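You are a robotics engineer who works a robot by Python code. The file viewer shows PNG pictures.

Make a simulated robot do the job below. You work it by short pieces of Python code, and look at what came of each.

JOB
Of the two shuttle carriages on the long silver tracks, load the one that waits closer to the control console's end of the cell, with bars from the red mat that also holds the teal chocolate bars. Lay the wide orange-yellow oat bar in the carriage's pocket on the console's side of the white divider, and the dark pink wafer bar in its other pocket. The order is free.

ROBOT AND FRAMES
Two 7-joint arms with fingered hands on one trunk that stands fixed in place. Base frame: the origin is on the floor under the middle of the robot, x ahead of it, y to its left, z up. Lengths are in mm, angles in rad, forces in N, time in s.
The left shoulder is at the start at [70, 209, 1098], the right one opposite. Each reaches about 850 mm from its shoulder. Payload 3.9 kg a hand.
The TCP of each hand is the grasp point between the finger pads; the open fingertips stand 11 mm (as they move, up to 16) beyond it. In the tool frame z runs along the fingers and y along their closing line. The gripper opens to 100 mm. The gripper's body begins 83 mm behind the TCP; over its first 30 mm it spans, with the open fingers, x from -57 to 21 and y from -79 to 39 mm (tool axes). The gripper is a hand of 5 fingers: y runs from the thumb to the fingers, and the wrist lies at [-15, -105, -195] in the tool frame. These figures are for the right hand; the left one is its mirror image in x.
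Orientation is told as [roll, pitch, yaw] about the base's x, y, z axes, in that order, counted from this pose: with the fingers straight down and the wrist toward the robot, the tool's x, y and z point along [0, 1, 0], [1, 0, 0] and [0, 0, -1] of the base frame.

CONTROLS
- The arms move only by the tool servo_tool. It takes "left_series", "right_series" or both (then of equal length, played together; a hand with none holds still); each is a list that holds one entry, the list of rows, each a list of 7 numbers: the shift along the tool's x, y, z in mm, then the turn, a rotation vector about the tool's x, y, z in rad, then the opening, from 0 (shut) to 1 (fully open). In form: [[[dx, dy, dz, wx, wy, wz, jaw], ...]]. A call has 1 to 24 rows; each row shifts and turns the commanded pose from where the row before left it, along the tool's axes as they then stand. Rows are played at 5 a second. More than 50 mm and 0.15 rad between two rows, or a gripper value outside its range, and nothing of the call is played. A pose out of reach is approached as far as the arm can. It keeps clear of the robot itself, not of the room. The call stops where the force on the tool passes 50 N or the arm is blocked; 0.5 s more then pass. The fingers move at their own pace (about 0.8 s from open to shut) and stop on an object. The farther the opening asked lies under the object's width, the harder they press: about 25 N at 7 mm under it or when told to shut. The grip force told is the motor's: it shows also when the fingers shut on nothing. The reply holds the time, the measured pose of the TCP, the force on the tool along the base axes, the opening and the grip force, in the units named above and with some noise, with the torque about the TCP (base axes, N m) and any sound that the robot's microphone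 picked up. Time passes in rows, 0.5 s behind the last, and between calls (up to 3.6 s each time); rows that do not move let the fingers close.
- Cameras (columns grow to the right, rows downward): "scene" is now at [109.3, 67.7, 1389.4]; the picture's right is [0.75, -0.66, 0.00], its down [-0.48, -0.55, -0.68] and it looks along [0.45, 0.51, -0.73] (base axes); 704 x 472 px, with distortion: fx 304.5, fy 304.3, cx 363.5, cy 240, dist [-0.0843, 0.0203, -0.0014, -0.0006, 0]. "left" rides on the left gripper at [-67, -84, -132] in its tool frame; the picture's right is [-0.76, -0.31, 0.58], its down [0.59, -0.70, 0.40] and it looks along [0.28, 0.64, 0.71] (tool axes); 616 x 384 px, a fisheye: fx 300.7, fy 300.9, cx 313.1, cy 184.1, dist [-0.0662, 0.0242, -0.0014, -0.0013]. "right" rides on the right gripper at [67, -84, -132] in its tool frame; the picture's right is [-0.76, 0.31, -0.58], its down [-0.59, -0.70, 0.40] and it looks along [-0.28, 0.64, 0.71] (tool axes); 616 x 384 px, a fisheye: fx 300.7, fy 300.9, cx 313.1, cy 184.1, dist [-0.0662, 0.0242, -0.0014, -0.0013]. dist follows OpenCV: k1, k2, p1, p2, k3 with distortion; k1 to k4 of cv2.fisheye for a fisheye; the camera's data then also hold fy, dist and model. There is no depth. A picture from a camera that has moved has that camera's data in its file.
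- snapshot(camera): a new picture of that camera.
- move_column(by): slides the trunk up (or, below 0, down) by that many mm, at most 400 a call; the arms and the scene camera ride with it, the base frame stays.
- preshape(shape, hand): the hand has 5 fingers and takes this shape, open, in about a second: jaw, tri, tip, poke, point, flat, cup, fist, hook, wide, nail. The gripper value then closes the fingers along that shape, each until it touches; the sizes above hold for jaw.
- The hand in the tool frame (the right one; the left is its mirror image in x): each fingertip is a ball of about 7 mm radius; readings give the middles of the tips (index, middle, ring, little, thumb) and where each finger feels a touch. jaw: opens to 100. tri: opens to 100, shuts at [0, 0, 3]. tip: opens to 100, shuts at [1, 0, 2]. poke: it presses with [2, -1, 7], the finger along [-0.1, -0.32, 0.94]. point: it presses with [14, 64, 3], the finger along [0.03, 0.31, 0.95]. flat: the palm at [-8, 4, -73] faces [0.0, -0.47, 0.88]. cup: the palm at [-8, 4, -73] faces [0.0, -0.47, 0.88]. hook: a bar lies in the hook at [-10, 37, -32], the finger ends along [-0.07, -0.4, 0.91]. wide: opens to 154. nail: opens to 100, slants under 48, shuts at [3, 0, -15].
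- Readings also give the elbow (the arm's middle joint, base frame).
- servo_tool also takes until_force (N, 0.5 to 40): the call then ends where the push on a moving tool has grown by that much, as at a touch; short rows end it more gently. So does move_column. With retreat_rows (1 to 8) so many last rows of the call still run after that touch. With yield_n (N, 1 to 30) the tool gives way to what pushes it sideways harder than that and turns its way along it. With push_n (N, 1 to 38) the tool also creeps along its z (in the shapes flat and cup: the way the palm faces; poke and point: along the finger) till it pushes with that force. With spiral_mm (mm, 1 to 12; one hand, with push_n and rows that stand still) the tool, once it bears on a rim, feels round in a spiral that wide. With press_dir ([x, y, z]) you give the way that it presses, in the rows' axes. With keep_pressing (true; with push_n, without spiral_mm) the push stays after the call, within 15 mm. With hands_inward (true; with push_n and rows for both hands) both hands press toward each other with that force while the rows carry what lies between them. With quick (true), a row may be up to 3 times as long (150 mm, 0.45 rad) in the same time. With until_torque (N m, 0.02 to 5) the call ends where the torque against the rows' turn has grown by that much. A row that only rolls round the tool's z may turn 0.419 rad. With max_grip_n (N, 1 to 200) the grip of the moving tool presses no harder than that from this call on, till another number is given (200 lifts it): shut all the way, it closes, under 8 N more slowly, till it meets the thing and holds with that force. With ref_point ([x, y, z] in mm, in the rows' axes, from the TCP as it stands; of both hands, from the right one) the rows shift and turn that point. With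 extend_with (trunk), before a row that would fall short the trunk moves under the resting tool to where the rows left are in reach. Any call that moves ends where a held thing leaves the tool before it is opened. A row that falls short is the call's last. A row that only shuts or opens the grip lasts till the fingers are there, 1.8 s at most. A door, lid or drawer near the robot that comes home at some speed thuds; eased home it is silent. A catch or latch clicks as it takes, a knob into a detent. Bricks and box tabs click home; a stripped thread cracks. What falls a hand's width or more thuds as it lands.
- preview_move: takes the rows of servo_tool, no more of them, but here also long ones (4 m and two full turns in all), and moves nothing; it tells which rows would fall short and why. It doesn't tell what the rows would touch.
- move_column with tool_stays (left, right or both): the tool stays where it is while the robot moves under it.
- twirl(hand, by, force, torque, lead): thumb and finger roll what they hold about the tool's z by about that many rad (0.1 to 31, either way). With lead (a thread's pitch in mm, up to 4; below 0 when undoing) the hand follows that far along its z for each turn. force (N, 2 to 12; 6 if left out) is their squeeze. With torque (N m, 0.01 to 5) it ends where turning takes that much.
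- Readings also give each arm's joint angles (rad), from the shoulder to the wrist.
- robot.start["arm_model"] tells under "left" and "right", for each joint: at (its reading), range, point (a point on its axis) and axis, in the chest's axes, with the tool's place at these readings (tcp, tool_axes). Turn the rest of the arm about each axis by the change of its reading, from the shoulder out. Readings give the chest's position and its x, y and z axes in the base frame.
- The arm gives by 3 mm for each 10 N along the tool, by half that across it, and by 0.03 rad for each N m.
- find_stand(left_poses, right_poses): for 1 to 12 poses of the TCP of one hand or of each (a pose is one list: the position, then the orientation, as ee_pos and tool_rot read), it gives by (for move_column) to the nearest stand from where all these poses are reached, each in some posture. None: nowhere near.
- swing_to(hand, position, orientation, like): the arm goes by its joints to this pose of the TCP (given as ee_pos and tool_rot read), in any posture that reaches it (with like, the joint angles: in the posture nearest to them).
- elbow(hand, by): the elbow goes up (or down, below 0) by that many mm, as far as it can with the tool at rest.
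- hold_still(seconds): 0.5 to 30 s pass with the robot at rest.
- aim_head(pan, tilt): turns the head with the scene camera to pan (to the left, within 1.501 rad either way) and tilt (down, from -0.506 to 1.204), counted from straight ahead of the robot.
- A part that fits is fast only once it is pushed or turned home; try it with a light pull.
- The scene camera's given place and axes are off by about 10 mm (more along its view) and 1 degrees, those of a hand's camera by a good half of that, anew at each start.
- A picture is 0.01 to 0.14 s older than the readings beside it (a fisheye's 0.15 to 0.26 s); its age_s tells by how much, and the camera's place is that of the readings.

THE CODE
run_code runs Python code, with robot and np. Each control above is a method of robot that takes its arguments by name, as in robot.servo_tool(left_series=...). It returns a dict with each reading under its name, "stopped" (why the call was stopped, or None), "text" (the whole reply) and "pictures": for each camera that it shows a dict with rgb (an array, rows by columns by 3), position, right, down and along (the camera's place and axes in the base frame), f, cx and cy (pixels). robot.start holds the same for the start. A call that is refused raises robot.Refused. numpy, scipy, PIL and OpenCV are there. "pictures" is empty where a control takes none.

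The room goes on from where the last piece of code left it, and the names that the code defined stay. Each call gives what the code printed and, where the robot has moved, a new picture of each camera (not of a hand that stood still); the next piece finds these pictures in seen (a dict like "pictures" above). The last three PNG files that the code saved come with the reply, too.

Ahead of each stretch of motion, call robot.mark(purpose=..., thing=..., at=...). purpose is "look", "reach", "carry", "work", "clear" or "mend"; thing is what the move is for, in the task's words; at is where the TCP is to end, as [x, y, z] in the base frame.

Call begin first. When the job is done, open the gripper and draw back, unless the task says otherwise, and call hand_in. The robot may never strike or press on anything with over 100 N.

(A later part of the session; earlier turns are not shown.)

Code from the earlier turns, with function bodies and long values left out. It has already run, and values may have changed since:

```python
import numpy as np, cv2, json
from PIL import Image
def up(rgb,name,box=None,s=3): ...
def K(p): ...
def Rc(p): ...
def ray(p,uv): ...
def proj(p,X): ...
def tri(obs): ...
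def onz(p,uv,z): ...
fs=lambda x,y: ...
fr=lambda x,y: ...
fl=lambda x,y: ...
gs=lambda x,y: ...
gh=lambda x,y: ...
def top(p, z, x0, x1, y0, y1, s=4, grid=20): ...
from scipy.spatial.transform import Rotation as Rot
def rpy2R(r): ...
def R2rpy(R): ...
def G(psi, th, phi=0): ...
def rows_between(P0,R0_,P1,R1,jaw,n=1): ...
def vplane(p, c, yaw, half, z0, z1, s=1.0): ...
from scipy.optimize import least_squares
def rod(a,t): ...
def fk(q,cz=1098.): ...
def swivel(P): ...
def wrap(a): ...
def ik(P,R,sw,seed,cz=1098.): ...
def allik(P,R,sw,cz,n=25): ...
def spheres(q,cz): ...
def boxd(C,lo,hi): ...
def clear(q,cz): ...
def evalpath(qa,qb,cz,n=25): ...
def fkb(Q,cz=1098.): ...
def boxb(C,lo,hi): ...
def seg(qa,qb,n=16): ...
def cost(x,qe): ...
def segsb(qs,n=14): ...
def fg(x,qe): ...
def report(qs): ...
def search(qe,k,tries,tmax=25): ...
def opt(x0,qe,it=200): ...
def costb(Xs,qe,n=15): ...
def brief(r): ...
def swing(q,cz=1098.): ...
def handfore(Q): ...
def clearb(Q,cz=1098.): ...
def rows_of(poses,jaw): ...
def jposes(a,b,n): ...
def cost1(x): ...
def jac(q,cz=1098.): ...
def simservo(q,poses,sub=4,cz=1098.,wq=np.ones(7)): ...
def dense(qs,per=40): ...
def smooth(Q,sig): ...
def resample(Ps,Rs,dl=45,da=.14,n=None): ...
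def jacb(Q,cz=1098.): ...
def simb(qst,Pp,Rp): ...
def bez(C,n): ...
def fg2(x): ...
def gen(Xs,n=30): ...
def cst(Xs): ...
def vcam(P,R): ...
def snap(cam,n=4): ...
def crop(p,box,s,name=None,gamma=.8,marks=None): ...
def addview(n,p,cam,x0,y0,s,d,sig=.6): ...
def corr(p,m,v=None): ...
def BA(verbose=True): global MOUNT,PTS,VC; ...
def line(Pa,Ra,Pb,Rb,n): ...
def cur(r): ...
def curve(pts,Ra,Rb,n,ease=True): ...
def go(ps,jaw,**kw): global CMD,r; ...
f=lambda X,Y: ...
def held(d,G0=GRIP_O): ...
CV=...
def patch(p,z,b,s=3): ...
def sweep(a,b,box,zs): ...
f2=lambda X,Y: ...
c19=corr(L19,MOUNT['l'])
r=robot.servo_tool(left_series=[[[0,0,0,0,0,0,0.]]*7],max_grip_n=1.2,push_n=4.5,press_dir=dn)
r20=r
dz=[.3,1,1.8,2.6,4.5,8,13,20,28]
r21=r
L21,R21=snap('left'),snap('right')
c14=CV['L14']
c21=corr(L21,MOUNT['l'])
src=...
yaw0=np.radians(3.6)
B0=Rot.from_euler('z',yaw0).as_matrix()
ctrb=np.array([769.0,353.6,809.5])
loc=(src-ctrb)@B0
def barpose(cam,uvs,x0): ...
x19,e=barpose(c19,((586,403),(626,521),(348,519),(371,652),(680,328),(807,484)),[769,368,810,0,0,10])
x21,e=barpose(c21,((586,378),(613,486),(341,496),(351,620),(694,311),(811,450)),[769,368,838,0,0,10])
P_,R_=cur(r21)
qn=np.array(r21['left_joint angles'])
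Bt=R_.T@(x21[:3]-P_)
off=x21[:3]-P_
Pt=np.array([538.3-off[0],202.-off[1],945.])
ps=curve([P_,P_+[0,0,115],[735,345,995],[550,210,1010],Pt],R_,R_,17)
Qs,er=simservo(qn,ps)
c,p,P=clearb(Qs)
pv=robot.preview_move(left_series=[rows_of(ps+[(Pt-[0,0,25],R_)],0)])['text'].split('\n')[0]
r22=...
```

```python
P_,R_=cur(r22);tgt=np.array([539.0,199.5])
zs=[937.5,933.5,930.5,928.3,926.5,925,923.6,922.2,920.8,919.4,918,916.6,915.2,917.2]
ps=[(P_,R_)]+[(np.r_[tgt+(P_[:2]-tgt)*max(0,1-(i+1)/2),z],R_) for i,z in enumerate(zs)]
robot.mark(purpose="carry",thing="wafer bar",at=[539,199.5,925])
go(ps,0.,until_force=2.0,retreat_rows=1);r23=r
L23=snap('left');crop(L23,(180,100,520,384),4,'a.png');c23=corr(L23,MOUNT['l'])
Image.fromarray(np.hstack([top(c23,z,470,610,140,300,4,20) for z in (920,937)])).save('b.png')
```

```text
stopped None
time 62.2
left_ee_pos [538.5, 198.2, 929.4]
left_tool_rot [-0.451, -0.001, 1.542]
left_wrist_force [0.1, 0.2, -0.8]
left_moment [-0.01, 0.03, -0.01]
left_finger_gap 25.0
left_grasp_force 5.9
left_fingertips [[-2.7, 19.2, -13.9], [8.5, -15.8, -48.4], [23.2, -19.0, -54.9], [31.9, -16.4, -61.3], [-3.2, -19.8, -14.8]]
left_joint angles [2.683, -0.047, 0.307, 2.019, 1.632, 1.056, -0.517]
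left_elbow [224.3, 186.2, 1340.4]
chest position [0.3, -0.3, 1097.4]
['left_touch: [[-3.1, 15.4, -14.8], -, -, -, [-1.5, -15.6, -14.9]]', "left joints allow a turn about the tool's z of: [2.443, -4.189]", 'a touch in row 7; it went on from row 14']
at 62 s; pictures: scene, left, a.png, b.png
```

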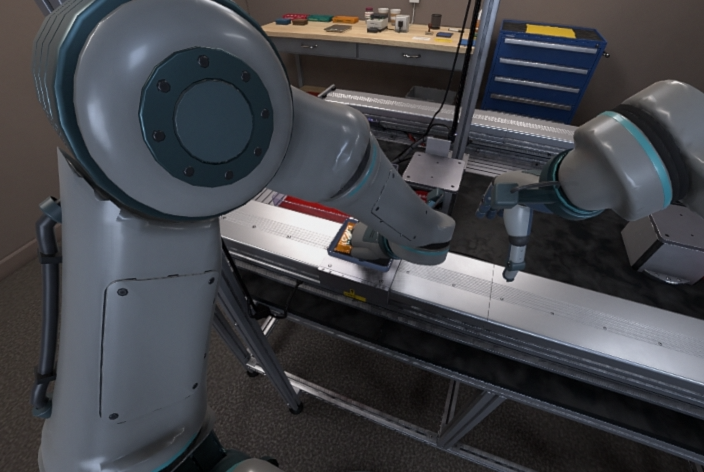

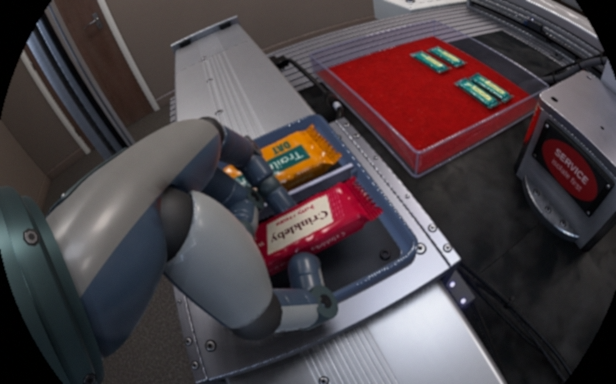

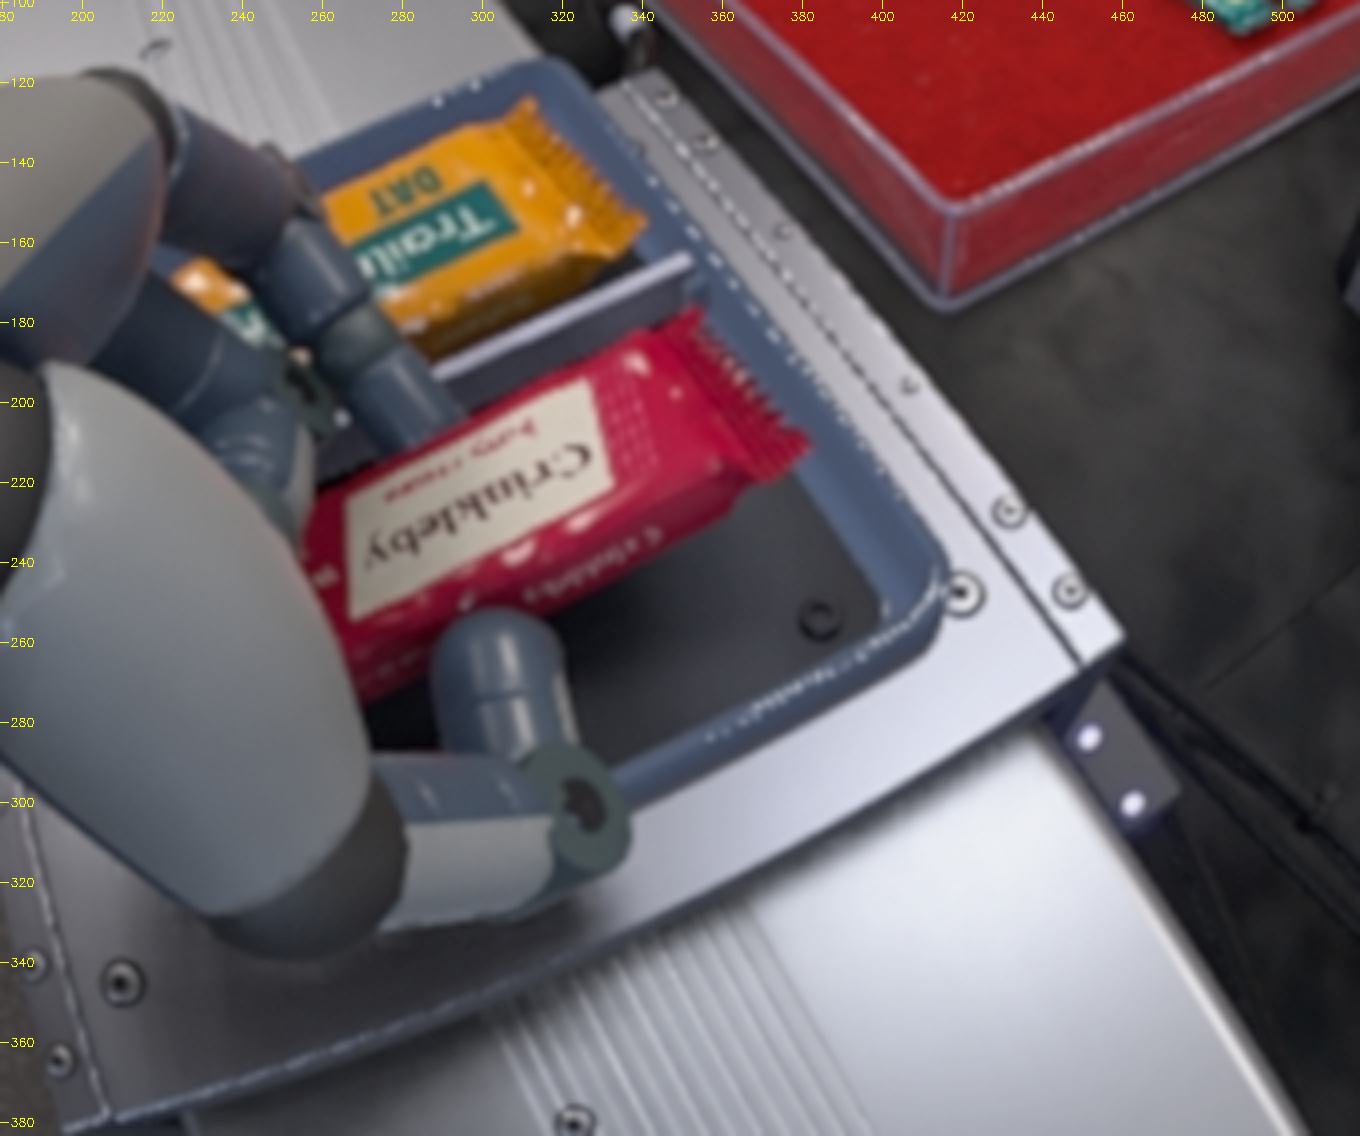

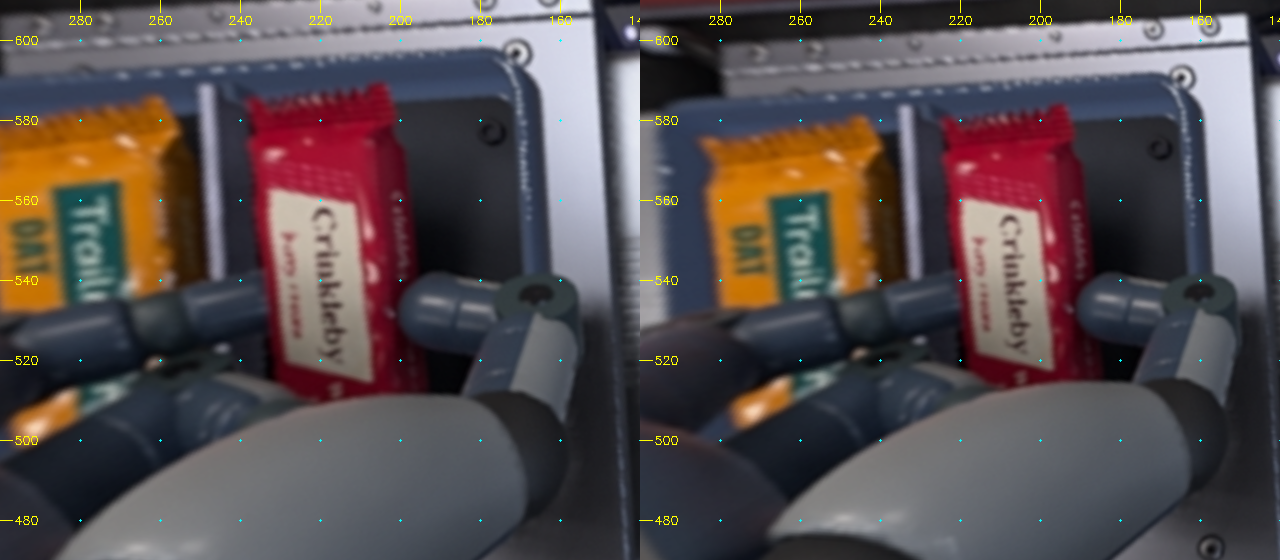

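```python
P_,R_=cur(r23);qn=np.array(r23['left_joint angles'])
Pe=np.array([560,262,1045.])
ps=[(P_,R_)]*5+curve([P_,P_+[0,0,55],P_+[8,25,95],Pe],R_,G(84,22),7)[1:]
jw=[.31,.36,.37,.37,.37,.37,.5,.8,1,1,1]
Qs,er=simservo(qn,ps);c,p,P=clearb(Qs);print(c.min(0).round(),Qs[-1].round(2),p[:,2].round())
pv=robot.preview_move(left_series=[rows_of(ps,jw)])['text'].split('\n')[0];print(pv)
if pv.startswith('every') and c[:,0].min()>50:
    robot.mark(purpose="clear",thing="wafer bar",at=Pe.tolist())
    go(ps,jw);r24=r
    L24,R24,S24=snap('left'),snap('right'),snap('scene',6)
    crop(S24,(290,140,430,290),8,'a.png',gamma=.8);crop(R24,(90,0,310,170),6,'b.png');crop(L24,(200,60,600,384),3.5,'c.png')
```

```text
[146.  67.  96. -10.  20. 234. 260. 106.] [ 2.9   0.15  0.21  1.91  1.72  1.17 -1.1 ] [ 930.  929.  929.  929.  929.  945.  966.  989. 1010. 1027. 1039. 1045.]
every row is in reach
stopped None
time 65.5
left_ee_pos [560.8, 263.0, 1045.4]
left_tool_rot [-0.39, 0.004, 1.468]
left_wrist_force [1.0, 0.3, -0.7]
left_moment [0.0, 0.01, -0.01]
left_finger_gap 99.7
left_grasp_force 0.1
left_fingertips [[-0.4, 55.1, -0.8], [9.0, -12.2, -32.4], [24.1, -17.2, -41.6], [33.2, -15.7, -48.3], [0.1, -58.4, 3.0]]
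left_joint angles [2.892, 0.164, 0.213, 1.901, 1.707, 1.183, -1.098]
left_elbow [168.0, 249.7, 1367.3]
chest position [0.3, -0.1, 1097.5]
["left joints allow a turn about the tool's z of: [1.745, -3.665]"]
at 66 s; pictures: scene, left, a.png, b.png, c.png
```

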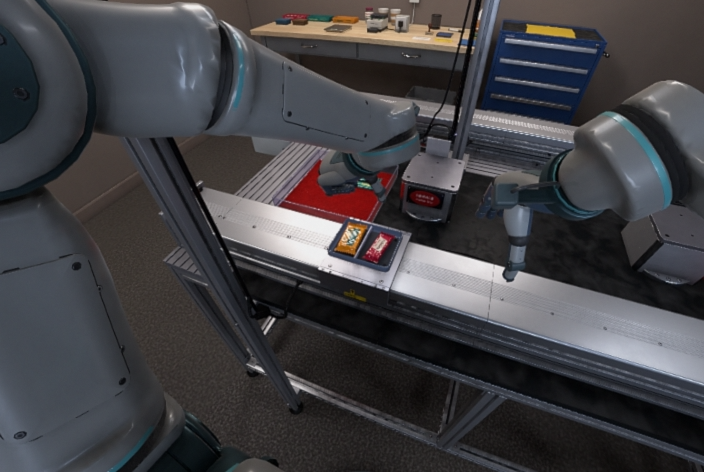

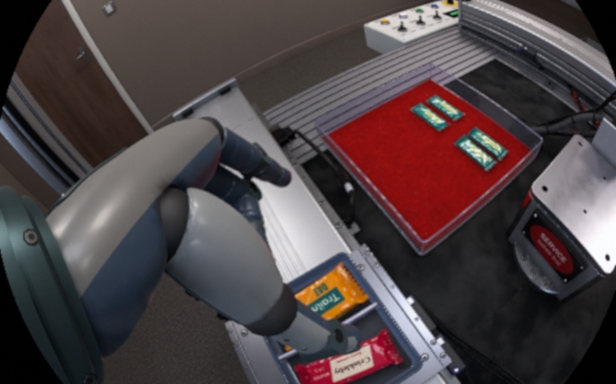

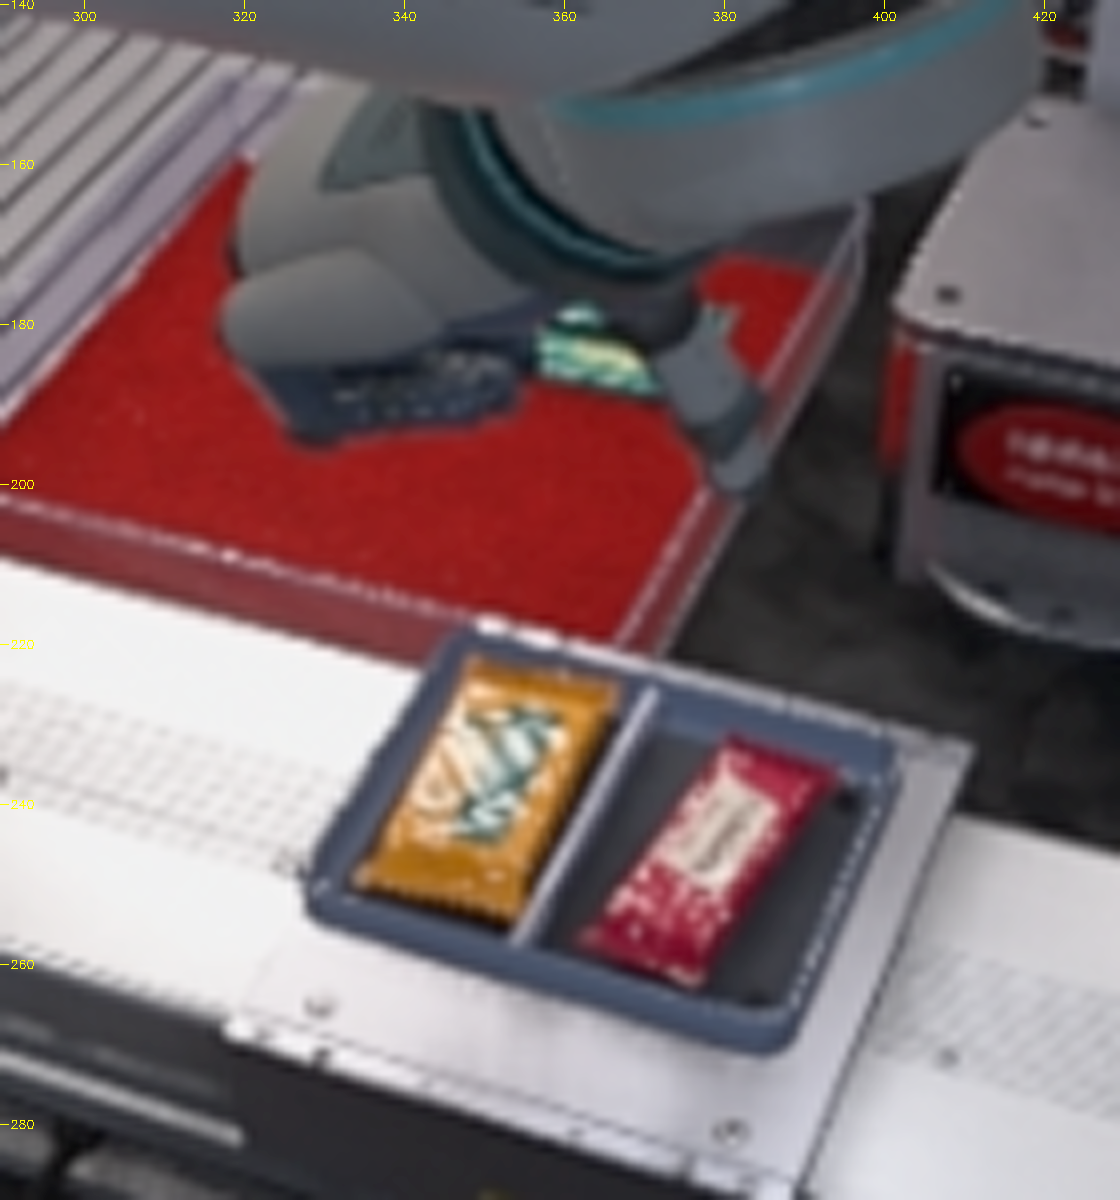

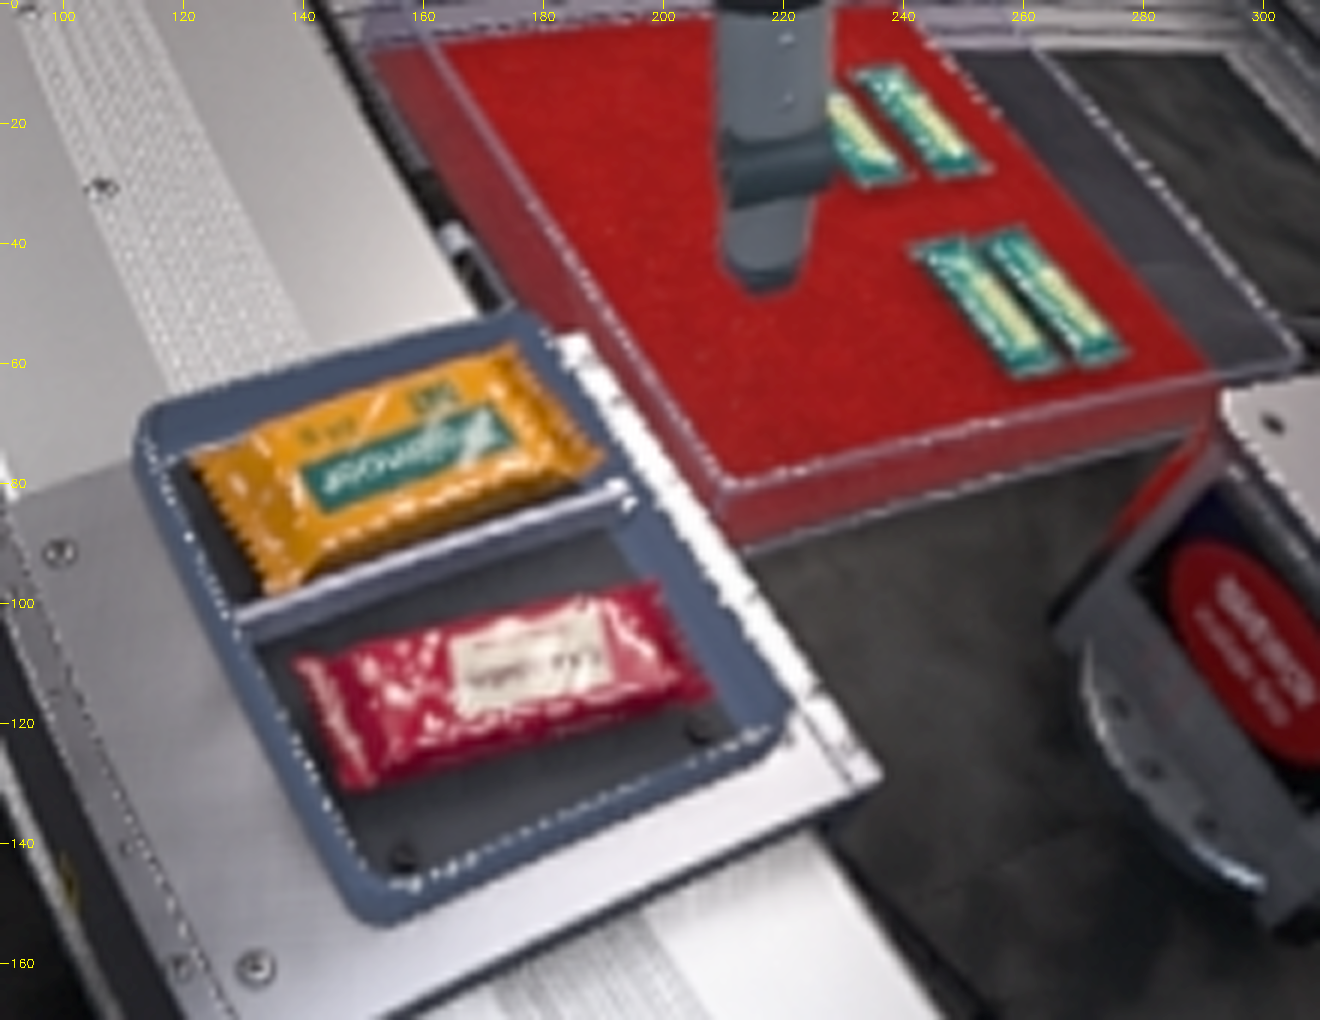

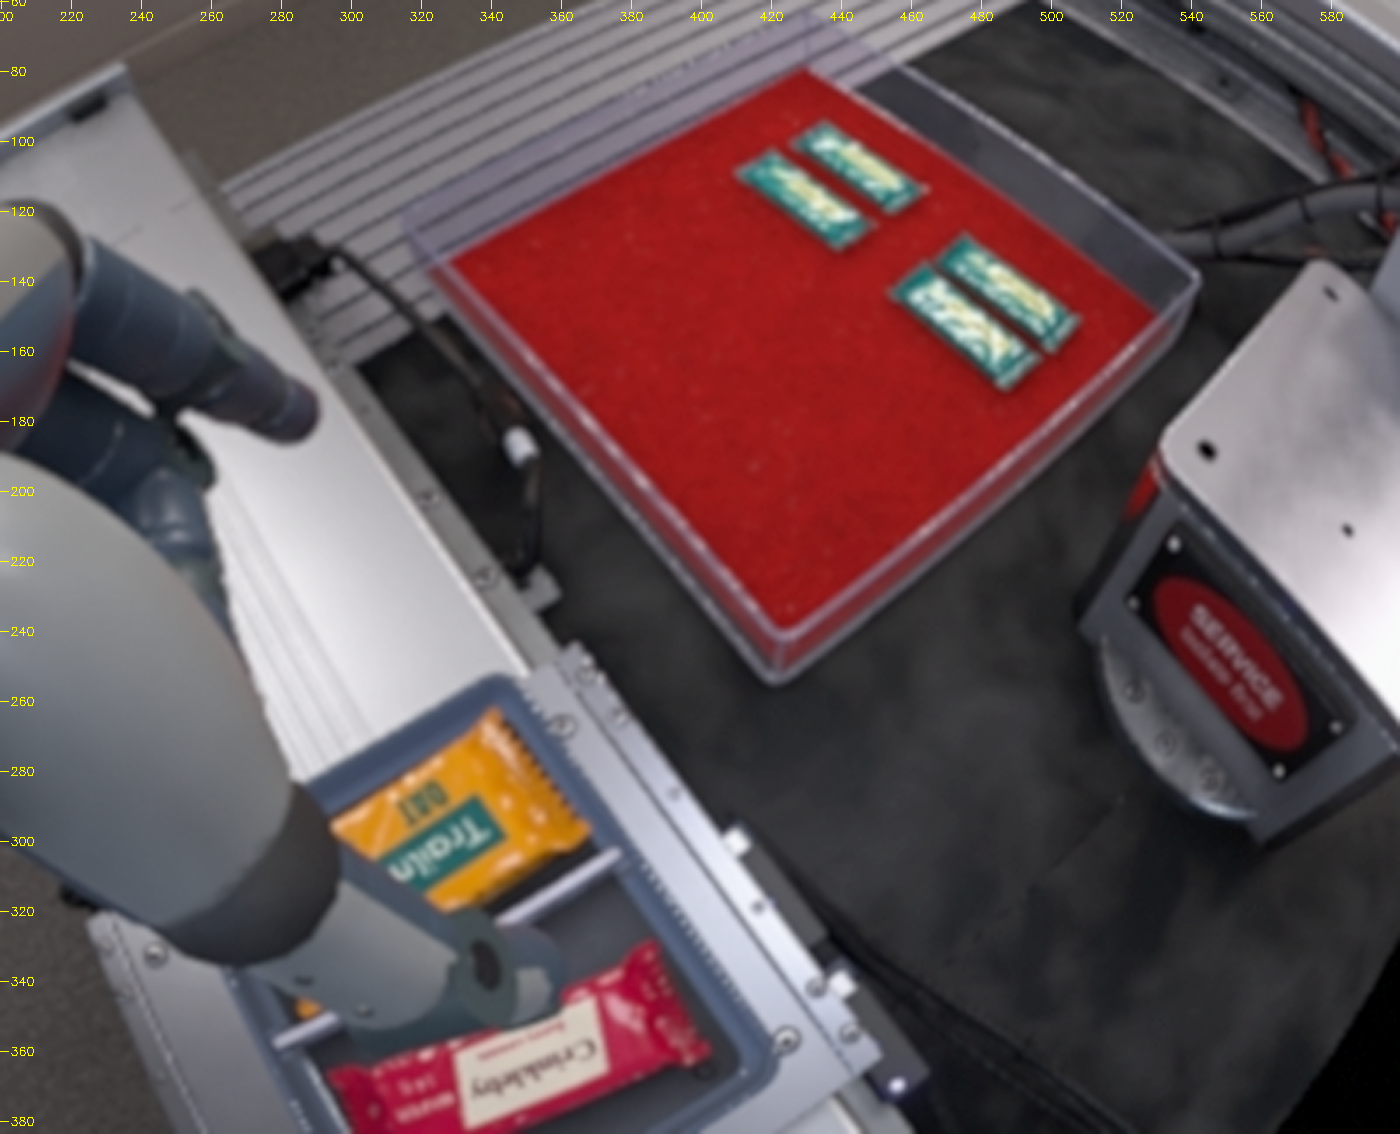

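```python
cl=corr(L24,MOUNT['l']);cr=corr(R24,MOUNT['r']);cs=corr(S24,MOUNT['s'])
gl=lambda X,Y:(200+X/3.5-.5,60+Y/3.5-.5);gr=lambda X,Y:(90+X/6-.5,Y/6-.5);gs2=lambda X,Y:(290+X/8-.5,140+Y/8-.5)
for n,a,b,c_ in (('label FL',(596,994),(603,607),(722,775)),('label FR',(610,1070),(612,682),(778,800)),('label NL',(457,1044),(450,640),(673,862)),('label NR',(465,1130),(461,716),(722,893)),('fin FL',(652,941),(658,578),(728,733)),('fin FR',(713,1056),(716,695),(841,775)),('fin NL',(328,1068),(290,655),(578,940))):
    X,e=tri([(cl,gl(*a)),(cr,gr(*b)),(cs,gs2(*c_))]);print(n,X.round(1),e)
for k,uv in (('t3NL',(888,293)),('t3NR',(1007,391)),('t1NL',(735,173)),('t2FR',(927,189)),('topNR',(787,637)),('sFR',(705,1069))):
    print(k,(proj(cl,PTS[k])[0]-gl(*uv)).round(1))
```

```text
label FL [564.1 208.6 931.1] [[0.2, 0.7], [0.4, 0.6], [-0.7, -0.3]]
label FR [557.6 189.5 933.2] [[-0.5, 0.5], [1.4, -0.4], [-0.5, 0.5]]
label NL [528.4 210.9 931.1] [[1.2, 3.0], [1.5, 0.7], [-2.2, -0.4]]
label NR [520.7 191.2 934.5] [[-0.0, 1.0], [1.1, 0.3], [-0.9, -0.0]]
fin FL [582.4 214.1 928.3] [[0.2, 0.7], [0.3, 0.5], [-0.6, -0.3]]
fin FR [580.4 180.  928.2] [[-0.6, 0.2], [0.7, 0.9], [-0.6, -0.3]]
fin NL [495.1 221.  929.1] [[-0.1, 1.6], [1.7, 0.4], [-1.4, -0.1]]
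t3NL [-0.1  0.9]
t3NR [-0.9  0.9]
t1NL [0.8 0.6]
t2FR [0.4 1.6]
topNR [-0.4  1.8]
sFR [1.1 2.2]
at 66 s; pictures: none, as the robot has not moved
```

Request:
hand_in()

```text
Handed in.
```

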